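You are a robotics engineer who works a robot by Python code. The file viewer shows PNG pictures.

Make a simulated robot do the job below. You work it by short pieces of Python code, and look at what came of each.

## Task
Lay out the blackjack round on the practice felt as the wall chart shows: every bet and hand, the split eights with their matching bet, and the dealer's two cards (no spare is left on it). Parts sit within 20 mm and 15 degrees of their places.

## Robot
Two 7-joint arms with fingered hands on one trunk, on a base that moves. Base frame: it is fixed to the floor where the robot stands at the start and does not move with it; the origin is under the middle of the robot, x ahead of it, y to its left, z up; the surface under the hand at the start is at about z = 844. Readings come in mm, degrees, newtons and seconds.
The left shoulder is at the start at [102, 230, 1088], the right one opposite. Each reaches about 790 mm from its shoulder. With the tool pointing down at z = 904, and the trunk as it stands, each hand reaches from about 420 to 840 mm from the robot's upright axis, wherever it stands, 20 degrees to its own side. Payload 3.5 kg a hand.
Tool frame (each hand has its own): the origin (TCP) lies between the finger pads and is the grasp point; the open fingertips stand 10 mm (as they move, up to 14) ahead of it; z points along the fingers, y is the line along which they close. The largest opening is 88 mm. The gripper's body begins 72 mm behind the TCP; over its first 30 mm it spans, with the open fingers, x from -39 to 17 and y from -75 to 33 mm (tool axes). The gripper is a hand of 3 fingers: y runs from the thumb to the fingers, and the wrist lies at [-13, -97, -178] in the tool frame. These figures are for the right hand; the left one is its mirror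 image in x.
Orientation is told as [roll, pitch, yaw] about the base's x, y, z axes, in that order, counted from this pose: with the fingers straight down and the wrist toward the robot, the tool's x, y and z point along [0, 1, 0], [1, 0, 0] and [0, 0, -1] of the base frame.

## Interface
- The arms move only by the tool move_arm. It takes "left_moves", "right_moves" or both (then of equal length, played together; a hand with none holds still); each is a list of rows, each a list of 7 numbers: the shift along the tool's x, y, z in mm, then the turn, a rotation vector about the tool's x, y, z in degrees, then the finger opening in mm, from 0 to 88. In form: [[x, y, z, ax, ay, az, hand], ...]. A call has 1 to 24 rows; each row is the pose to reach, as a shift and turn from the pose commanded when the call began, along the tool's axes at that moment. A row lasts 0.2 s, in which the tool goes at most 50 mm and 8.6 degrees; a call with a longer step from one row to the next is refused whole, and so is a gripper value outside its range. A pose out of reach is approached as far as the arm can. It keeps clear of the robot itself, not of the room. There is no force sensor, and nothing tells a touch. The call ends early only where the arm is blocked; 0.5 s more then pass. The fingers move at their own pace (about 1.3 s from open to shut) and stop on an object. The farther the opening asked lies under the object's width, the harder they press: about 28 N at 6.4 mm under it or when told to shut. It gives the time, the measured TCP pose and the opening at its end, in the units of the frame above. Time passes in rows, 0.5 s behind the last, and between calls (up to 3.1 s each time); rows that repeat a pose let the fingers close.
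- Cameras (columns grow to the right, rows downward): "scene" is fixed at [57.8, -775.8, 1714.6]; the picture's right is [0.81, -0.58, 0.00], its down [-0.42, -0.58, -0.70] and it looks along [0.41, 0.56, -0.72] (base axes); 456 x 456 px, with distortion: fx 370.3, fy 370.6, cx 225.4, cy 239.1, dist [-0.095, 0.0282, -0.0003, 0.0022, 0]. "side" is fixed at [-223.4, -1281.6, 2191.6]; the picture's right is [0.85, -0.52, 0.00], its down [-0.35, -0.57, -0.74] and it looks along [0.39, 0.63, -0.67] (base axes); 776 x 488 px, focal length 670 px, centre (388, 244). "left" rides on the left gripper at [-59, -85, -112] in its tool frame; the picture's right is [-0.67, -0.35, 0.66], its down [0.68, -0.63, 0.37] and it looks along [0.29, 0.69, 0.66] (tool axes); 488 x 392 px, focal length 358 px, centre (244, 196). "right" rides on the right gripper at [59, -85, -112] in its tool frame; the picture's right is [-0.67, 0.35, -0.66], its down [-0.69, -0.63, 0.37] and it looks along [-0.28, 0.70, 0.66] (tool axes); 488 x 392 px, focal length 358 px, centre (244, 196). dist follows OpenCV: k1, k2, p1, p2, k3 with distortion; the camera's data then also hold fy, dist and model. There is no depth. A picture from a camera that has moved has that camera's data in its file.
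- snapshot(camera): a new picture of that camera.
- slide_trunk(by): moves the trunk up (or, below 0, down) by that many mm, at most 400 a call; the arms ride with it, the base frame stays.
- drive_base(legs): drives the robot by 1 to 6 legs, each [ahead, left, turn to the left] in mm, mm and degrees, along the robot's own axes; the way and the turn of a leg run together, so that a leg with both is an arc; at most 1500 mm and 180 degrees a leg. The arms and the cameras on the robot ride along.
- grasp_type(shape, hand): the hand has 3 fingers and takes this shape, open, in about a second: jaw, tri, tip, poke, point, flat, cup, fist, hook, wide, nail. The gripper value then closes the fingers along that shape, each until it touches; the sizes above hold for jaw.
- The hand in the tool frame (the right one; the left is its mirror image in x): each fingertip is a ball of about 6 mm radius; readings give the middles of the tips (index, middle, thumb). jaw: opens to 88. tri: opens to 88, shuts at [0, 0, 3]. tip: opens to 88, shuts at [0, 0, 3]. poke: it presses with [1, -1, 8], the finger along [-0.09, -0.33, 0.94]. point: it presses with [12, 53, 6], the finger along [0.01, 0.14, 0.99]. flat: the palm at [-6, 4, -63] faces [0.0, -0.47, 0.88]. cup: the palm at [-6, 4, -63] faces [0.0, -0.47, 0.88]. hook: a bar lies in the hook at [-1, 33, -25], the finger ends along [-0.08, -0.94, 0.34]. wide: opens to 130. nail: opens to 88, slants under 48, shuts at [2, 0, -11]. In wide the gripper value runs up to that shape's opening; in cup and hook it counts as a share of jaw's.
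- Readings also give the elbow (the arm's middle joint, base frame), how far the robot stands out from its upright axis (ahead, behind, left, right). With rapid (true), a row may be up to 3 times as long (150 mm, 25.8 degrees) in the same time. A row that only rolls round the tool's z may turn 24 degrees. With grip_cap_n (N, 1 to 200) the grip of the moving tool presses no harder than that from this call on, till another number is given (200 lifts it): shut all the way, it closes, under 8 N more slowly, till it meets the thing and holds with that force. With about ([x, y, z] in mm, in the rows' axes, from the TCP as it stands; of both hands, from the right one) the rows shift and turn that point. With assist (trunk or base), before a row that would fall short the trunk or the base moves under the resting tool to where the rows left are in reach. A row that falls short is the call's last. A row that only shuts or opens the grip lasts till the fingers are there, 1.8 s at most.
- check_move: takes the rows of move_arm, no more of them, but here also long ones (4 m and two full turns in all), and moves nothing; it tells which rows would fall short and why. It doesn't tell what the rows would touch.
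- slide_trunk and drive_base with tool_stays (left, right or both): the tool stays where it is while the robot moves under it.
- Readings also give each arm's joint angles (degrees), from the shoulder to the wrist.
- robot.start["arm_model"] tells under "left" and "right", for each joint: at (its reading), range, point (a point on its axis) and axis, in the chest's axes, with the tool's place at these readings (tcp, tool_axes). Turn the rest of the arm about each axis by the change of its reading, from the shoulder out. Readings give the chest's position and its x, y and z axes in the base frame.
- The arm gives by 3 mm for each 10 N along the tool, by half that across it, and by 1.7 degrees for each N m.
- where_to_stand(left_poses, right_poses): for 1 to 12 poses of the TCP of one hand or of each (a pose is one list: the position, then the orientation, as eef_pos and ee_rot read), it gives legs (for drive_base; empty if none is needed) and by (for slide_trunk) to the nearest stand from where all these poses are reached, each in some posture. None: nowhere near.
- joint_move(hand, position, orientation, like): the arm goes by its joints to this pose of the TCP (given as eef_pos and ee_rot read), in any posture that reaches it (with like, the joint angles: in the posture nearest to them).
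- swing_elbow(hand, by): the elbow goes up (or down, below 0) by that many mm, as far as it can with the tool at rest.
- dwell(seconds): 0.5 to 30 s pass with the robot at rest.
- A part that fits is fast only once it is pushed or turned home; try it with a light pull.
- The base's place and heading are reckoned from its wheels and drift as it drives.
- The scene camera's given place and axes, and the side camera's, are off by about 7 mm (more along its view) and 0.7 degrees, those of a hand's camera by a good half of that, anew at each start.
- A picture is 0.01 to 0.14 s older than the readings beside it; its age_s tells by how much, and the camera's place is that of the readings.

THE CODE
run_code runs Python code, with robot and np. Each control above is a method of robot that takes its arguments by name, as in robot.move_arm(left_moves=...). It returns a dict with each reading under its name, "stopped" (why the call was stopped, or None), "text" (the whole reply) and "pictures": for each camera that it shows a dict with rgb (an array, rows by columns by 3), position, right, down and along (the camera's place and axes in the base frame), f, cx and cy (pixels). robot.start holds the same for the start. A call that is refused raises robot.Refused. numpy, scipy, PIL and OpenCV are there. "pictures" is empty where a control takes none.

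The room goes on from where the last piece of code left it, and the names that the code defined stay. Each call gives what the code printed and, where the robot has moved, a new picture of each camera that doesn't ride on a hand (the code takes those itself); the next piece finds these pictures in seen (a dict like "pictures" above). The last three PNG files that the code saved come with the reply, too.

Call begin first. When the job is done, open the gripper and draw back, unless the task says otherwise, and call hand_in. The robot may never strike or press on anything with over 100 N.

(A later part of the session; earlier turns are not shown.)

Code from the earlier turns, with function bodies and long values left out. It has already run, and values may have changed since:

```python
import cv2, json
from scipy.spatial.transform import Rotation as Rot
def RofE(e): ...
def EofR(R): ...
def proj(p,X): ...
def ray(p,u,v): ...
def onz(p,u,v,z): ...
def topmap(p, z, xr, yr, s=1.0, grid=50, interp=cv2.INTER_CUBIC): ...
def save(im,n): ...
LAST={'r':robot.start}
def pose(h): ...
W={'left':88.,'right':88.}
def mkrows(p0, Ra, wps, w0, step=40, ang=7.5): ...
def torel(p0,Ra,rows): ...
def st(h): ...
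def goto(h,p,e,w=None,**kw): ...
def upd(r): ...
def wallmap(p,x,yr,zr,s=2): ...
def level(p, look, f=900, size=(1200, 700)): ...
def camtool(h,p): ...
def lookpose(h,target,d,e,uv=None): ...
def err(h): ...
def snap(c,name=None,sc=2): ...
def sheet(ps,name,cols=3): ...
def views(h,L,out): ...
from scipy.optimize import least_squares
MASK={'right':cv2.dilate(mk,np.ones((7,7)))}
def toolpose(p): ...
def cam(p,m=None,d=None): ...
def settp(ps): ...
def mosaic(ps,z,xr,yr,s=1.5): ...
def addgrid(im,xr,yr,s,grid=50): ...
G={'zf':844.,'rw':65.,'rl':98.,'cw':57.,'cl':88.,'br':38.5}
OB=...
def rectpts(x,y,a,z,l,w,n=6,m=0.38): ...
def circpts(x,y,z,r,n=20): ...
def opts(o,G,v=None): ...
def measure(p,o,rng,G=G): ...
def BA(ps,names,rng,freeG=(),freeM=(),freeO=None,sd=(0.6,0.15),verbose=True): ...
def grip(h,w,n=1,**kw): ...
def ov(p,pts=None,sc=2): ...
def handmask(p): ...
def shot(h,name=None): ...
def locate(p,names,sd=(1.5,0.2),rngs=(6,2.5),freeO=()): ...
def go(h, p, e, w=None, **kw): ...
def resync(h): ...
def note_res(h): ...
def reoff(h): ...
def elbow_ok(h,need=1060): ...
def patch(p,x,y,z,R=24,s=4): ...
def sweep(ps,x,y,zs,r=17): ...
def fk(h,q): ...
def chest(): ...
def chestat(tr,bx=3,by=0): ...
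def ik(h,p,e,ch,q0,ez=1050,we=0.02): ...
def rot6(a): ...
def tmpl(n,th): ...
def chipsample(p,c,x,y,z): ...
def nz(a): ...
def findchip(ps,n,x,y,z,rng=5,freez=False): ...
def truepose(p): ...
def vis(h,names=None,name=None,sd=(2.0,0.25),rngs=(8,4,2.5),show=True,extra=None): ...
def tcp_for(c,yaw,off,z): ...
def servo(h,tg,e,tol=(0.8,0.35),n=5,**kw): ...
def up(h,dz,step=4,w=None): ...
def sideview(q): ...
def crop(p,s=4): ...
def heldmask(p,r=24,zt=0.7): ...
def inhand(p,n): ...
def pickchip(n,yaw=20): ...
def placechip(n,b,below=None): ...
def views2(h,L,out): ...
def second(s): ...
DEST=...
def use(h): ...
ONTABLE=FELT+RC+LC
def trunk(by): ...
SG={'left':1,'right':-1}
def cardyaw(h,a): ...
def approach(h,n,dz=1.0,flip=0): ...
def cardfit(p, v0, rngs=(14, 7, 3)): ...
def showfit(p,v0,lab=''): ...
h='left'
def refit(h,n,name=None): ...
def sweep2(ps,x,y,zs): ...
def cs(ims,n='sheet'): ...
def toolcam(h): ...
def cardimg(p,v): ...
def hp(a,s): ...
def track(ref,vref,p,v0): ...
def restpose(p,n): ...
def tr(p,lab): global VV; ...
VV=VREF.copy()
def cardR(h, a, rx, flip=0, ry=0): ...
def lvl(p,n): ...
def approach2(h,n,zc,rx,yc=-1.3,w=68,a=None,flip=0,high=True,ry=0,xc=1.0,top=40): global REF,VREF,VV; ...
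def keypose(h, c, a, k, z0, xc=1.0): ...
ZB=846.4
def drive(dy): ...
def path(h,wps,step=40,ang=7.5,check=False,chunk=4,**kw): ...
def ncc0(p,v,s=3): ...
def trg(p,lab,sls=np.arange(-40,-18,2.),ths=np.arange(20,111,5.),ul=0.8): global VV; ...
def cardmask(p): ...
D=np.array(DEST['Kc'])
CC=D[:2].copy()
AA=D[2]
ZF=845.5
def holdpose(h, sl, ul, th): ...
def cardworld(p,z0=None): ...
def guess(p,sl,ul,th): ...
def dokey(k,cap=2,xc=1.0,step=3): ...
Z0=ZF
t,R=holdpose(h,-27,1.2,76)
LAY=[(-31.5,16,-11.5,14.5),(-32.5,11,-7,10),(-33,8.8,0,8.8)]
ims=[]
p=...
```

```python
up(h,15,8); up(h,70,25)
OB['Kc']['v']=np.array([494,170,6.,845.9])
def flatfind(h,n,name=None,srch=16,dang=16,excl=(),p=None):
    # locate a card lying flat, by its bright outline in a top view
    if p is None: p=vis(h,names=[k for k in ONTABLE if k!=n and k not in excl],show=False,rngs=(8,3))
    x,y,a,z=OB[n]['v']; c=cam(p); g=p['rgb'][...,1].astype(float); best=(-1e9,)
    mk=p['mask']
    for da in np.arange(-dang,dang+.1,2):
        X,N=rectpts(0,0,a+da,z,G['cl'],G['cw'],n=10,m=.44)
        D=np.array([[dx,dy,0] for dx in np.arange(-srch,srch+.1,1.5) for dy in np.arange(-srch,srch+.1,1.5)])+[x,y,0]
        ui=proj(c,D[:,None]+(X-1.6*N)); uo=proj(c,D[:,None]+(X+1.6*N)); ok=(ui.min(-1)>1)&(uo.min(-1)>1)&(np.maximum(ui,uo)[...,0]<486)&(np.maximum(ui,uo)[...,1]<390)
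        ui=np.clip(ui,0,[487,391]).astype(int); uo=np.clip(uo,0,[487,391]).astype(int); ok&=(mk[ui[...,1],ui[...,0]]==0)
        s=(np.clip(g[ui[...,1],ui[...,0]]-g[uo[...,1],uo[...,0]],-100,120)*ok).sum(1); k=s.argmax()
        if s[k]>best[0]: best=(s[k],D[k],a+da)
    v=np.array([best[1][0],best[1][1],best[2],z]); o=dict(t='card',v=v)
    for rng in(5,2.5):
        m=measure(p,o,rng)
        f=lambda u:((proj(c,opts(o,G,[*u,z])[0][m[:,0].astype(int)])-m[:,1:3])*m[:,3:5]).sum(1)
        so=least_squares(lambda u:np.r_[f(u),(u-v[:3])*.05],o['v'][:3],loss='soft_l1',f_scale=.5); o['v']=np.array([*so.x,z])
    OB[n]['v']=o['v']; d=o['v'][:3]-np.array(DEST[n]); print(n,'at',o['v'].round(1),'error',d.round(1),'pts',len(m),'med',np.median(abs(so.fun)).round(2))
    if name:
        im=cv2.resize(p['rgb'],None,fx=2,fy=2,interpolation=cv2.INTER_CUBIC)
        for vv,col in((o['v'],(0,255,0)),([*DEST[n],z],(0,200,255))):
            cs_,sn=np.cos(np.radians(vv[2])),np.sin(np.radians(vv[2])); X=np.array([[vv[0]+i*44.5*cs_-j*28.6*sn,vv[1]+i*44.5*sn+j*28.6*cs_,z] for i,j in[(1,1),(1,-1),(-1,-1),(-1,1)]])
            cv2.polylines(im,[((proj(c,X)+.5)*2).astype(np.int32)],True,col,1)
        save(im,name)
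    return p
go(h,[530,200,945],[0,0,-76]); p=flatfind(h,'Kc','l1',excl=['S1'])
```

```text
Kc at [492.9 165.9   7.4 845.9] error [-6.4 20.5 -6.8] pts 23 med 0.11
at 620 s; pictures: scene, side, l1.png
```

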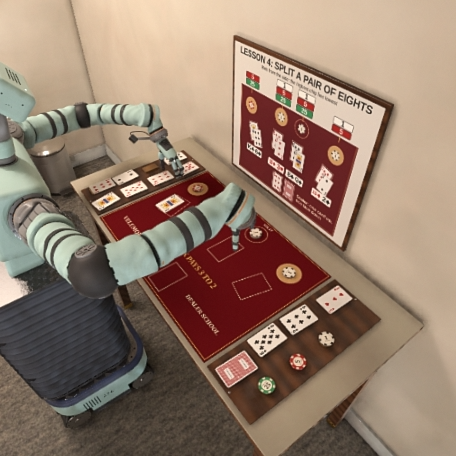

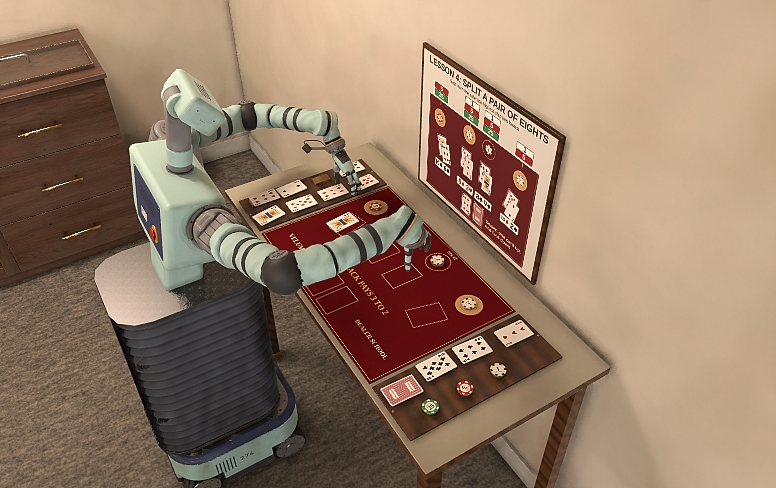

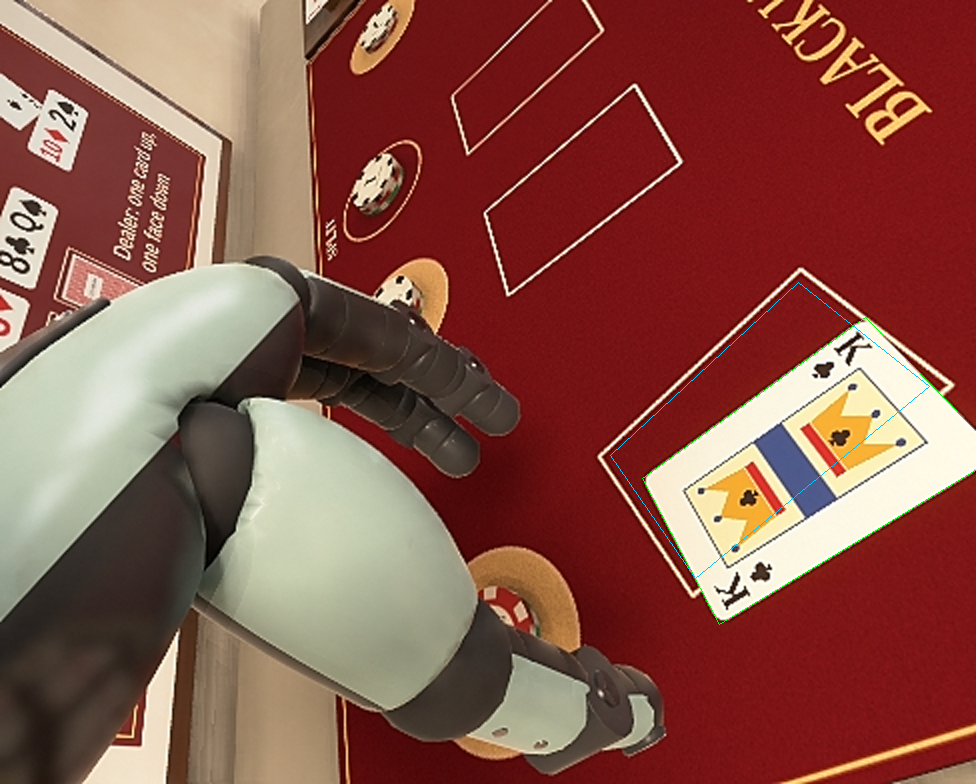

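```python
def slide(h,n,dest=None,press=1.0,w=63,yawoff=0,zc=None,excl=(),off=(0,0),frac=1.0):
    use(h); x,y,a,z=OB[n]['v']; D=np.array(DEST[n] if dest is None else dest); D=np.array([x,y,a])+(D-[x,y,a])*frac; zt=(z if zc is None else zc)+8.8
    names=[k for k in ONTABLE if k!=n and k not in excl]
    def P(x,y,a,z): R=RofE([0,0,a+yawoff]); return np.array([x,y,z])+R@np.array([off[0],off[1],0]),R
    t,R=P(x,y,a,935); go(h,t,R,w,grip_cap_n=200); elbow_ok(h,1075); vis(h,names,show=False)
    t,R=P(x,y,a,zt+25); go(h,t,R,step=14); p=vis(h,names,show=False)
    t,R=P(x,y,a,zt+4); go(h,t,R,step=7); p=vis(h,names+[n])
    t,R=P(x,y,a,zt+1); go(h,t,R,step=3); p=vis(h,names+[n])
    t,R=P(x,y,a,zt-press); go(h,t,R,step=1); p0=shot(h); locate(p0,names+[n]); print('pressed',truepose(p0)[0].round(2),'aim',t.round(2),'read',p0['read'][0])
    t,R=P(*D,zt-press); go(h,t,R,step=2.5,ang=1); p1=shot(h); print('read',p1['read'][0],'aim',t.round(1))
    up(h,6,3); up(h,70,25); sheet([p0,p1],'sheet',2)
    OB[n]['v']=np.array([*((np.array([x,y,a])+D)/2),z])
slide(h,'Kc',excl=['S1']); st(h); p=flatfind(h,'Kc','l1',excl=['S1'])
```

```text
vis [492.65 165.92 858.51] [-0.01 -0.08  7.5 ] read [494.3 165.5 857.7] n 23 med 0.04 sd [0.19 0.16 0.48] w 65.4
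vis [492.98 165.58 856.03] [-0.02 -0.08  7.51] read [494.7 165.4 855.8] n 22 med 0.02 sd [0.24 0.17 0.49] w 65.4
pressed [492.59 166.46 854.33] aim [492.93 165.95 853.7 ] read [493.9 166.6 854.3]
read [502.3 146.3 853.3] aim [499.3 145.4 853.7]
left [499.8, 147.1, 929.2] [-0.2, 0.1, 14.0] w 65.2 j [97.8, 23.4, -77.9, 96.3, 93.4, -118.0, 146.4] elb [384.5, 423.1, 1136.3]
Kc at [493.  165.5   7.4 845.9] error [-6.3 20.1 -6.8] pts 13 med 0.02
at 631 s; pictures: scene, side, sheet.png, l1.png
```

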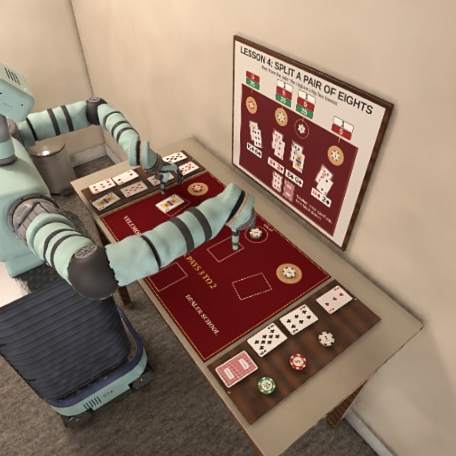

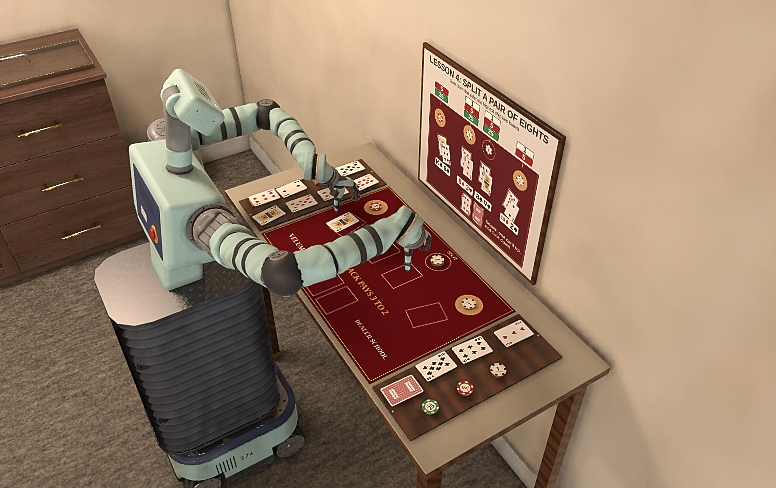

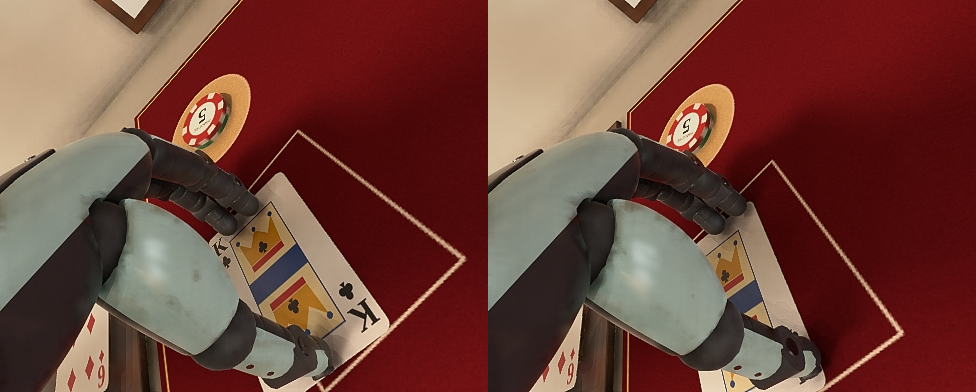

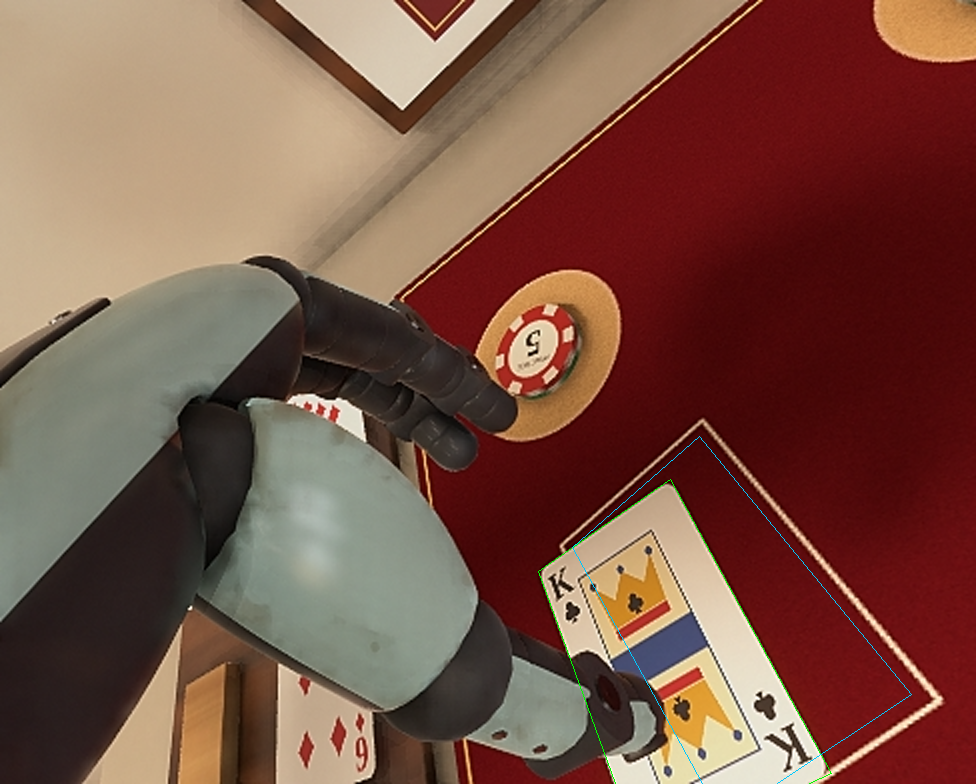

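```python
slide(h,'Kc',excl=['S1'],press=2.8,w=62); st(h); p=flatfind(h,'Kc','l1',excl=['S1'])
```

```text
vis [493.03 165.31 859.02] [0.01 0.12 7.61] read [494.3 165.7 859.4] n 24 med 0.08 sd [0.18 0.16 0.48] w 63.6
vis [492.89 165.04 856.25] [-0.02  0.12  7.16] read [495.5 165.6 856.5] n 22 med 0.04 sd [0.2  0.16 0.47] w 63.6
pressed [492.64 164.76 855.08] aim [492.97 165.53 851.9 ] read [494.9 165.5 854.2]
read [501.5 146.2 854. ] aim [499.3 145.4 851.9]
left [500.6, 146.7, 926.5] [0.1, -0.2, 13.9] w 62.0 j [96.8, 22.8, -77.0, 96.1, 92.8, -119.4, 146.4] elb [383.5, 422.0, 1129.4]
Kc at [493.2 165.5   7.4 845.9] error [-6.1 20.1 -6.8] pts 13 med 0.03
at 641 s; pictures: scene, side, sheet.png, l1.png
```

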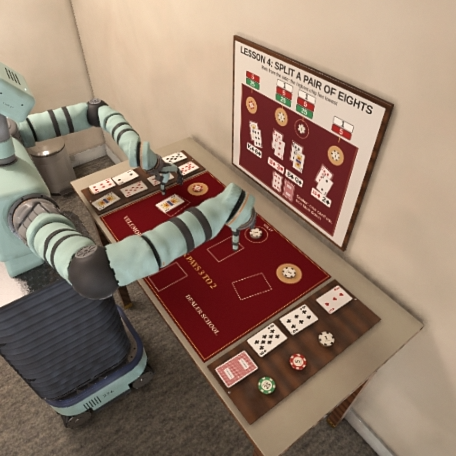

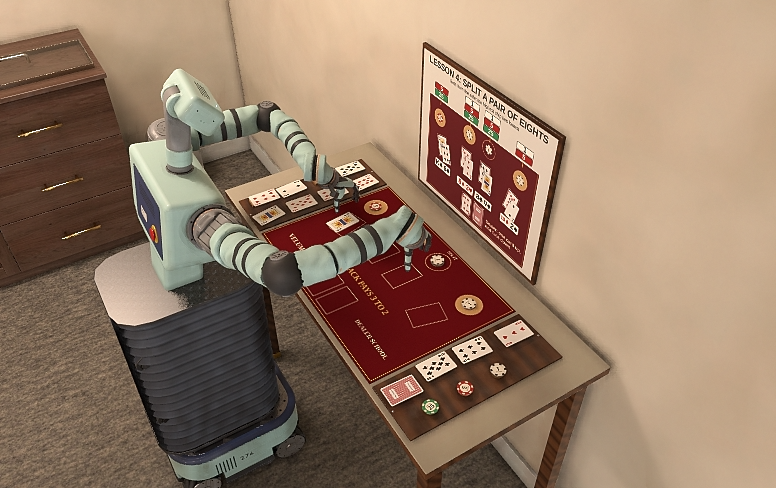

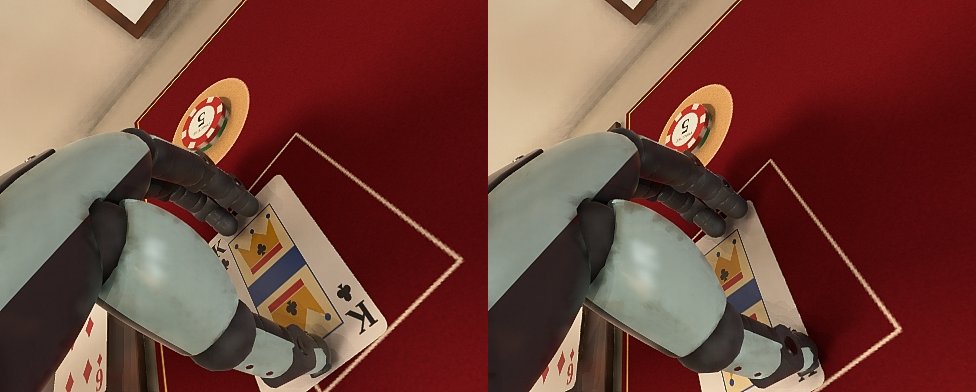

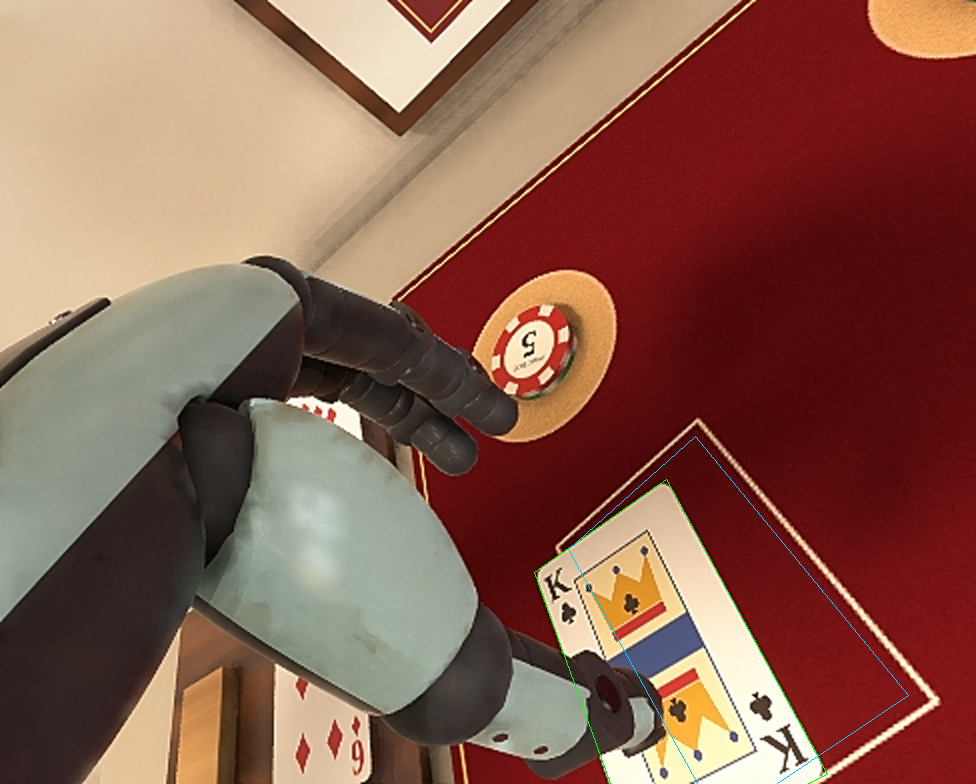

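```python
up(h,60,30)
r=upd(robot.grasp_type(shape='flat',hand='left')); print(r['left_fingertips'],r['left_width'],err(h)); p=shot(h,'l1')
```

```text
[[-10.0, 78.9, -19.4], [9.0, 87.1, -14.4], [-40.1, 43.9, -38.7]] 80.5 (array([-0.7, -1.4, -1. ]), array([ 0.11, -0.1 , -0.32]))
at 643 s; pictures: scene, side, l1.png
```

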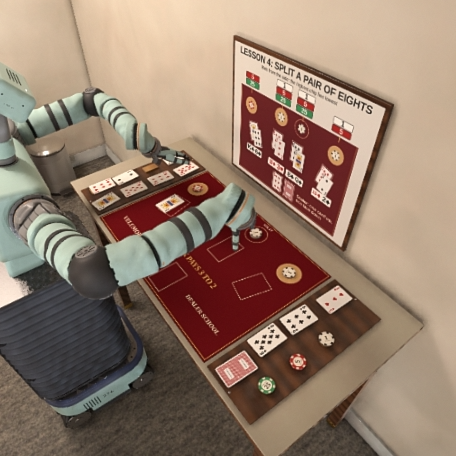

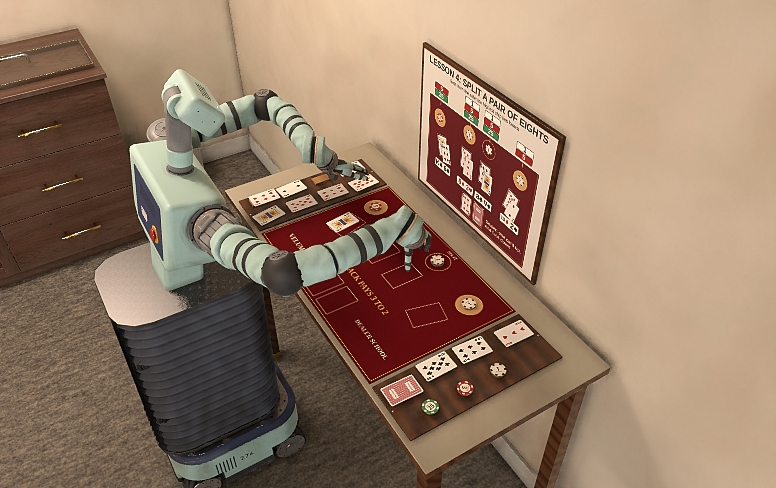

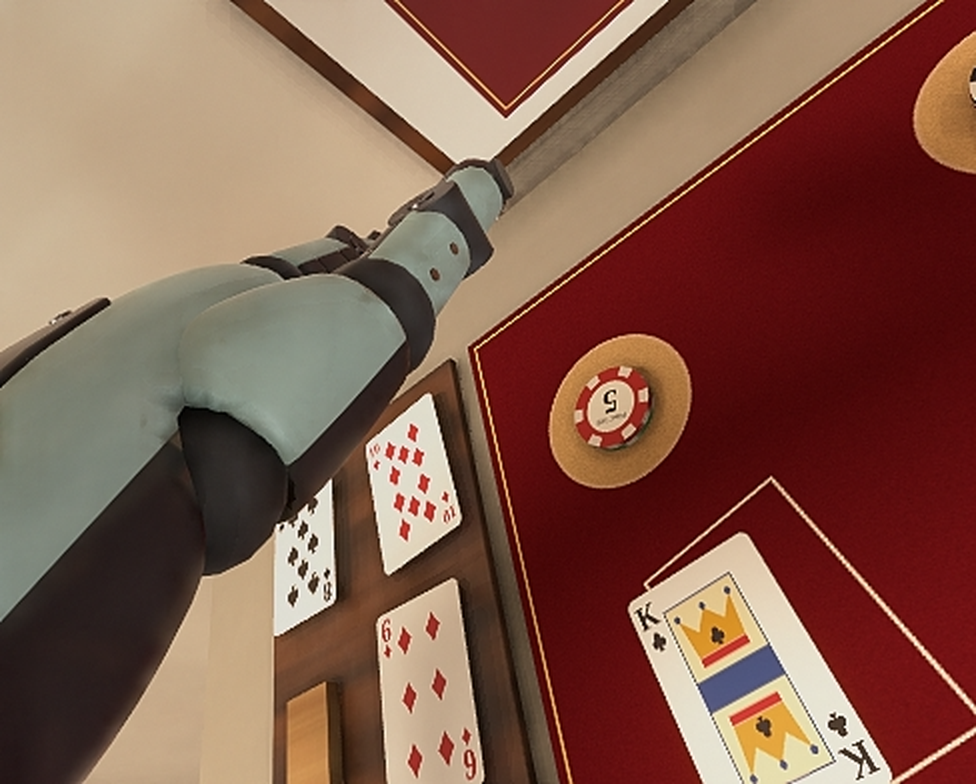

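```python
FT={'left':np.array(r['left_fingertips'])}
FMASK=MASK['left'].copy(); FMASK[:]=0
cv2.fillPoly(FMASK,[np.array([(0,140),(110,122),(170,105),(235,70),(265,90),(225,170),(190,230),(150,270),(110,300),(110,392),(0,392)])],1)
_hm=handmask
SHAPE={'left':'flat','right':'jaw'}
def handmask(p):
    h=p['hand']
    if SHAPE[h]=='flat': return FMASK.copy() if h=='left' else FMASK[:,::-1].copy()
    return _hm(p)
def padpose(h,x,y,yaw,z,pitch=15):
    T=FT[h]; R=RofE([0,pitch,yaw]); d=R@(T[1]-T[0]); ax=np.cross(d,[0,0,1.]); ax/=np.linalg.norm(ax)
    R=Rot.from_rotvec(-ax*np.arcsin(d[2]/np.linalg.norm(d))).as_matrix()@R
    return np.array([x,y,z])-R@((T[0]+T[1])/2),R
t,R=padpose(h,493,165,-83,852); print(t,EofR(R),(t+FT[h]@R.T).round(1))
def padslide(h,n,dest=None,press=1.5,yawoff=None,excl=(),off=(0,0),frac=1.0):
    use(h); x,y,a,z=OB[n]['v']; D=np.array(DEST[n] if dest is None else dest); D=np.array([x,y,a])+(D-[x,y,a])*frac; zt=z+6
    yawoff=-90*SG[h] if yawoff is None else yawoff; names=[k for k in ONTABLE if k!=n and k not in excl]
    def P(x,y,a,z):
        c,s=np.cos(np.radians(a)),np.sin(np.radians(a)); return padpose(h,x+off[0]*c-off[1]*s,y+off[0]*s+off[1]*c,a+yawoff,z)
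    go(h,*P(x,y,a,945)); elbow_ok(h,1075); vis(h,names+[n],show=False)
    go(h,*P(x,y,a,zt+25),step=14); vis(h,names+[n],show=False)
    go(h,*P(x,y,a,zt+4),step=7); vis(h,names+[n]); print('elbow',LAST['r'][h+'_elbow'])
    go(h,*P(x,y,a,zt-press),step=1.5); p0=shot(h); t,R=p0['read']; print('tips z (read)',(t+p0['tips']@R.T)[:,2].round(1),'aim',zt-press)
    go(h,*P(*D,zt-press),step=2.5,ang=1); p1=shot(h); t,R=p1['read']; print('tips (read)',(t+p1['tips']@R.T).round(1))
    up(h,8,3); up(h,70,25); sheet([p0,p1],'sheet',2)
    OB[n]['v']=np.array([*((np.array([x,y,a])+D)/2),z])
padslide(h,'Kc',excl=['S1'],press=2); p=flatfind(h,'Kc','l1',excl=['S1'])
```

```text
[483.01298536 249.01557652 847.93768032] [ 18.14549778   8.0918834  -79.33203747] [[482.6 167.3 852. ]
 [503.4 162.7 852. ]
 [442.4 193.7 865.8]]
vis [483.18 248.93 851.6 ] [ 18.35   8.1  -78.85] read [482.1 248.8 850.5] n 22 med 0.07 sd [0.39 0.13 0.35] w 0.0
elbow [318.7, 579.9, 1011.4]
tips z (read) [849.8 850.6 865.8] aim 849.9
tips (read) [[488.7 146.2 848.6]
 [508.5 143.5 850.7]
 [451.5 166.  864.8]]
Kc at [493.4 165.6   7.4 845.9] error [-5.9 20.1 -6.8] pts 24 med 0.05
at 655 s; pictures: scene, side, sheet.png, l1.png
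```

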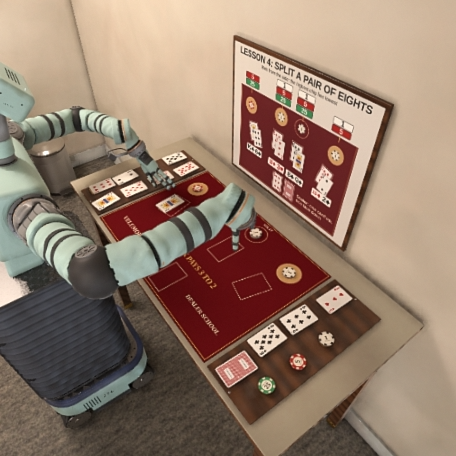

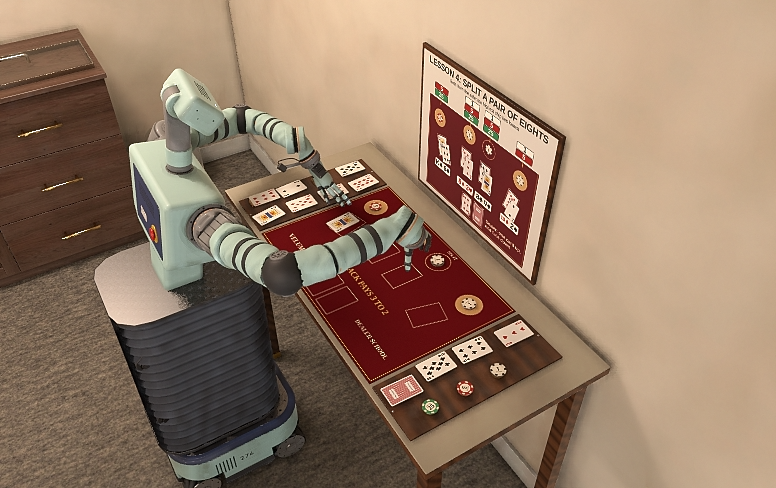

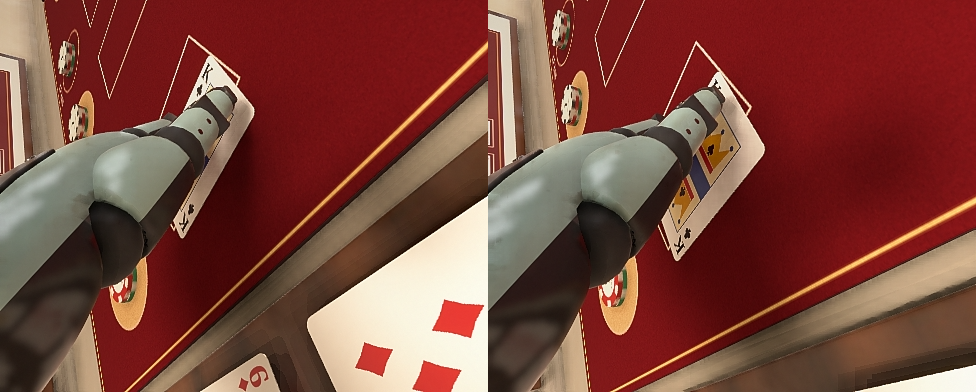

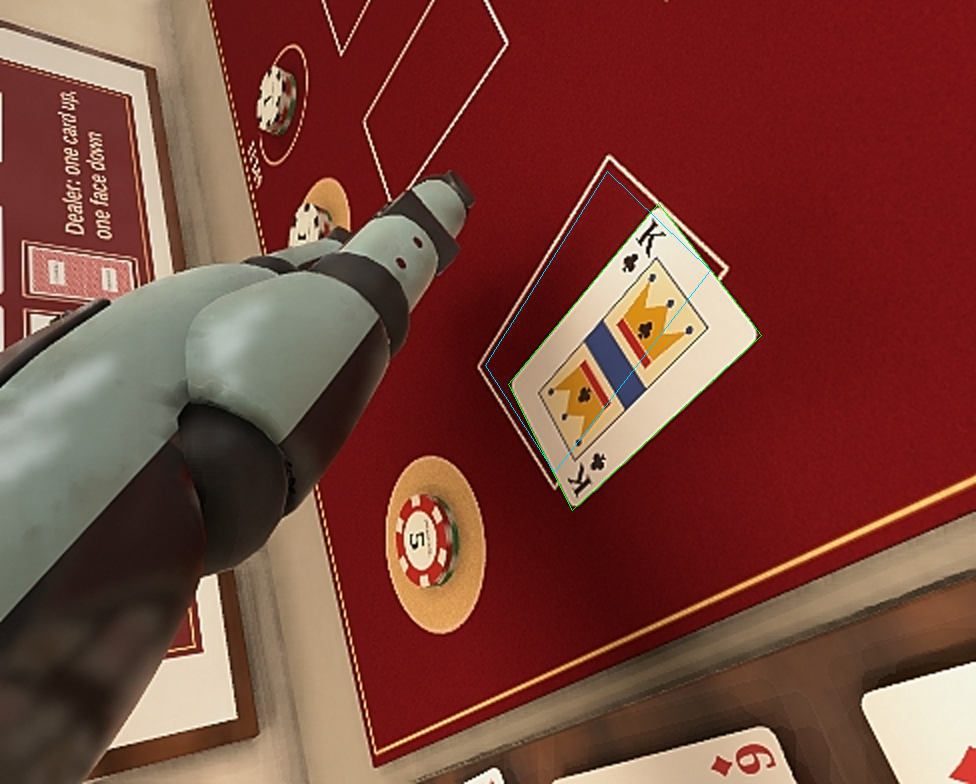

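```python
h='left'; use(h)
print(pose(h)[0],EofR(pose(h)[1]))
up(h,20,20,w=0) if False else None
r=upd(robot.grasp_type(shape='jaw',hand='left')); SHAPE['left']='jaw'; W['left']=88
print(r['text'])
go(h,[485,215,935],[0,0,14],36,grip_cap_n=200); elbow_ok(h,1075)
p=vis(h,names=[k for k in ONTABLE if k!='S1'],name='a')
print(p['tips'],p['w'])
flatfind(h,'Kc','b',excl=('S1',),srch=6,dang=6)
```

```text
[477.9 229.7 924.7] [ 18.2   8.2 -71.8]
time_s: 656.0
left_eef_pos: [477.9, 229.6, 924.3]
left_ee_rot: [18.2, 8.2, -71.8]
left_width: 84.0
left_shape: jaw
left_fingertips: [[-6.4, 53.1, 1.9], [9.1, 53.2, 3.4], [-6.3, -44.6, 3.1]]
left_joint angles: [74.3, 43.3, -56.8, 115.1, 85.2, -89.1, 30.5]
left_elbow: [347.0, 562.4, 1061.3]
right_eef_pos: [473.2, -272.4, 1051.2]
right_ee_rot: [0.3, 0.6, 30.2]
right_width: 70.9
right_shape: jaw
right_fingertips: [[5.0, 42.1, 2.6], [-9.6, 41.9, 3.1], [-0.1, -42.9, 1.8]]
right_joint angles: [39.4, 110.7, -29.4, 92.6, 146.7, -67.5, -13.2]
right_elbow: [109.4, -321.8, 1224.4]
trunk travel left (down, up): [-203.0, 252.0]
robot x, y, heading: [-2.5, 200.6, -0.0]
stands out: [536.0, 230.0, 423.0, 601.0]
chest position: [22.8, 199.1, 1125.7]
chest axes: [[0.9856, 0.0008, -0.1692], [-0.0006, 1.0, 0.0013], [0.1692, -0.0012, 0.9856]]
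vis [482.09 216.29 934.16] [-0.03  0.07 14.04] read [483.3 217.3 935.6] n 29 med 0.06 sd [0.42 0.56 0.77] w 34.3
[[ -5.2  24.3   3.5]
 [  8.3  23.8   3.1]
 [ -0.2 -24.9   3.6]] 34.3
Kc at [493.2 165.5   7.5 845.9] error [-6.1 20.1 -6.8] pts 17 med 0.09
at 660 s; pictures: scene, side, a.png, b.png
```

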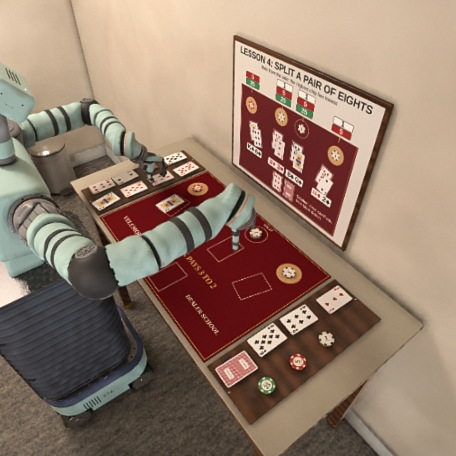

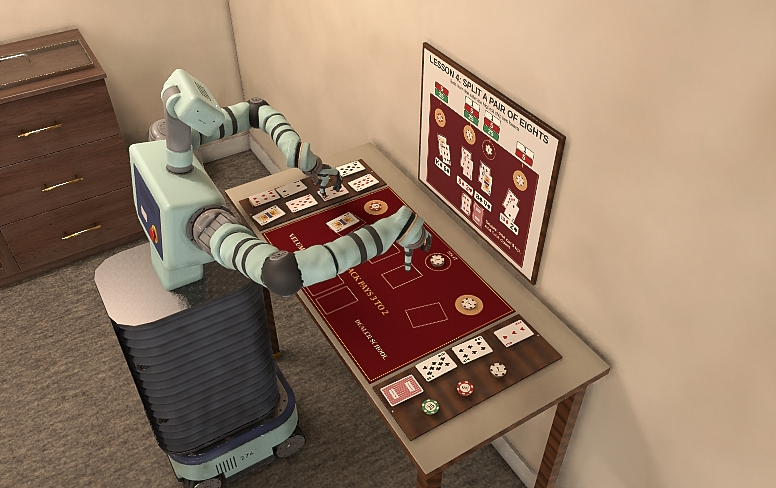

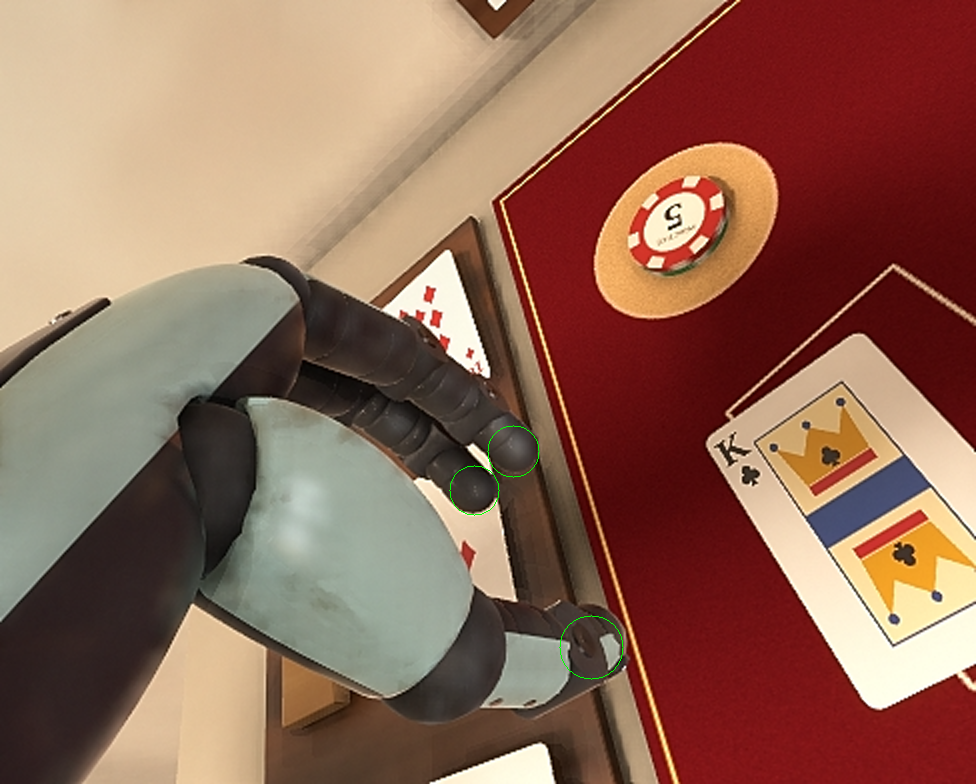

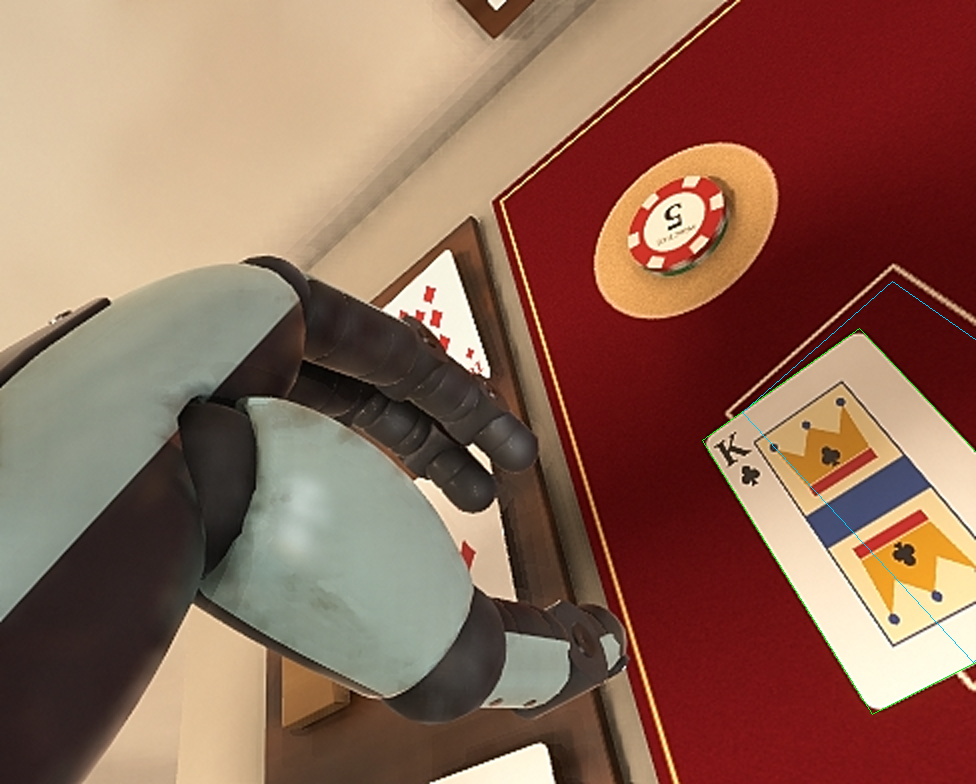

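```python
names=[k for k in ONTABLE if k!='S1']
dirv=np.array([np.sin(np.radians(14.2)),-np.cos(np.radians(14.2)),0]); Rp=RofE([0,0,20])
E=np.array([499.3,145.4,0])-28.6*dirv
def PP(s,z): return E-dirv*s+np.array([0,0,z])-Rp@np.array([-2.7,0,0])
go(h,PP(37,885),Rp,step=16); vis(h,names+['Kc'],show=False)
go(h,PP(37,ZF+14),Rp,step=8); p=vis(h,names+['Kc'])
go(h,PP(37,ZF+11),Rp,step=2); p=vis(h,names+['Kc'])
go(h,PP(37,ZF+9.8),Rp,step=1); p=shot(h); locate(p,names+['Kc']); print(truepose(p)[0][2]-ZF,p['read'][0],p['tips'].tolist())
go(h,PP(37,ZF+8.8),Rp,step=1); p=shot(h); locate(p,names+['Kc']); print(truepose(p)[0][2]-ZF,p['read'][0],p['tips'].tolist())
go(h,PP(37,ZF+8.0),Rp,step=1); p=shot(h); locate(p,names+['Kc']); print(truepose(p)[0][2]-ZF,p['read'][0],p['tips'].tolist())
save(ov(p),'a'); print(LAST['r']['left_elbow'])
```

```text
vis [482.68 211.69 859.23] [-0.04 -0.07 19.84] read [484.  212.2 858.4] n 26 med 0.09 sd [0.57 0.46 0.66] w 34.8
vis [483.01 211.74 857.12] [-6.000e-02 -2.000e-02  2.002e+01] read [483.9 210.8 857.2] n 25 med 0.08 sd [0.58 0.46 0.65] w 34.8
10.280959837962655 [483.2 211.7 856.3] [[-5.2, 24.3, 3.5], [8.3, 23.8, 3.1], [-0.2, -24.9, 3.6]]
9.63275422478307 [482.7 211.8 855.9] [[-5.2, 24.3, 3.5], [8.3, 23.8, 3.1], [-0.2, -24.9, 3.6]]
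8.70548456480185 [483.  210.9 853.9] [[-5.2, 24.3, 3.5], [8.3, 23.8, 3.1], [-0.2, -24.9, 3.6]]
[371.0, 473.9, 1053.4]
at 665 s; pictures: scene, side, a.png
```

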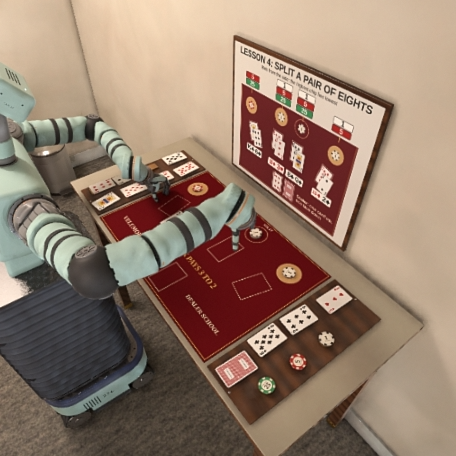

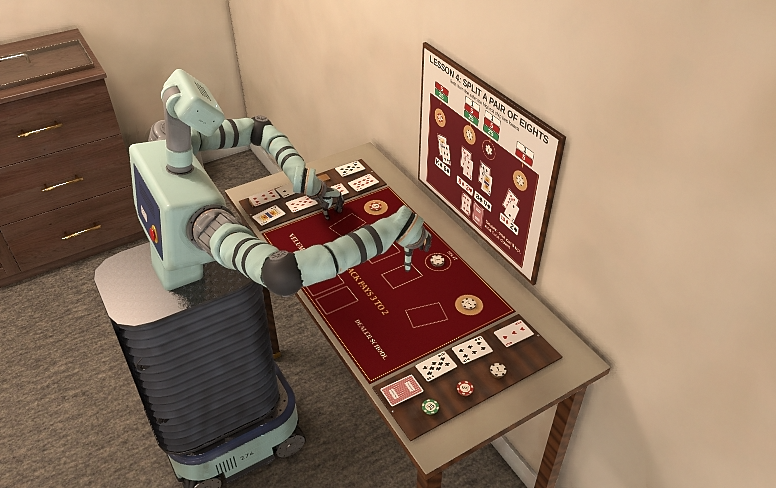

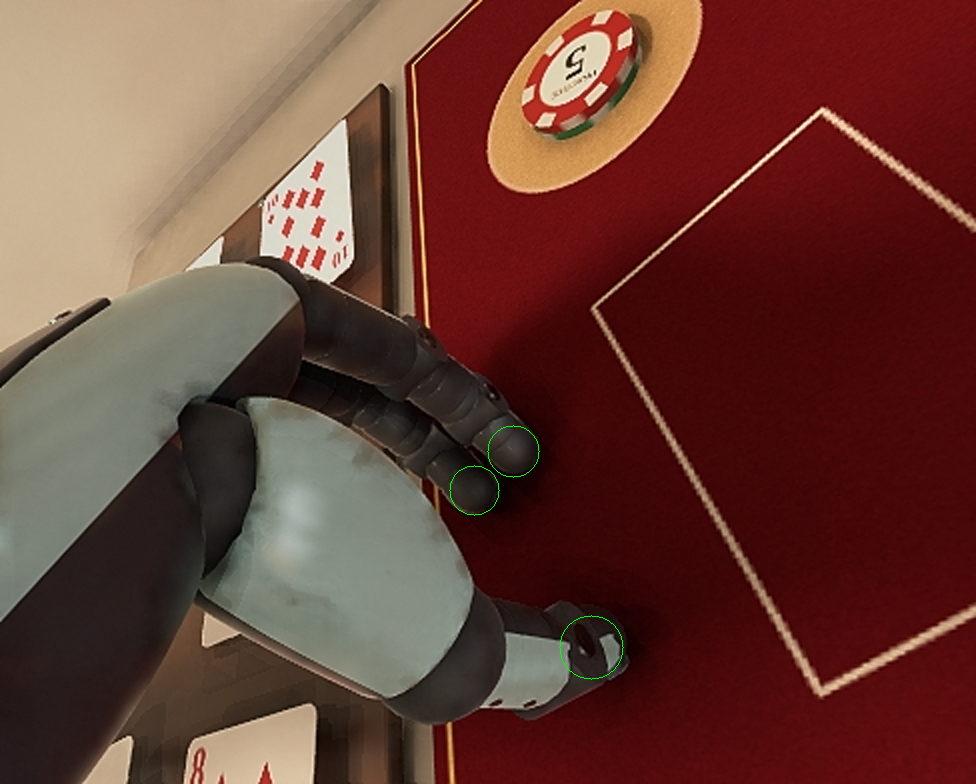

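```python
up(h,8,4); up(h,90,25)
p=shot(h,'a')
s1=snap('scene'); s2=snap('side')
save(cv2.resize(s1['rgb'],None,fx=2.5,fy=2.5,interpolation=cv2.INTER_CUBIC),'b')
save(cv2.resize(s2['rgb'][100:488,150:650],None,fx=2.5,fy=2.5,interpolation=cv2.INTER_CUBIC),'c')
print(LAST['r']['text'])
```

```text
taken
at 667 s; pictures: scene, side, a.png, b.png, c.png
```

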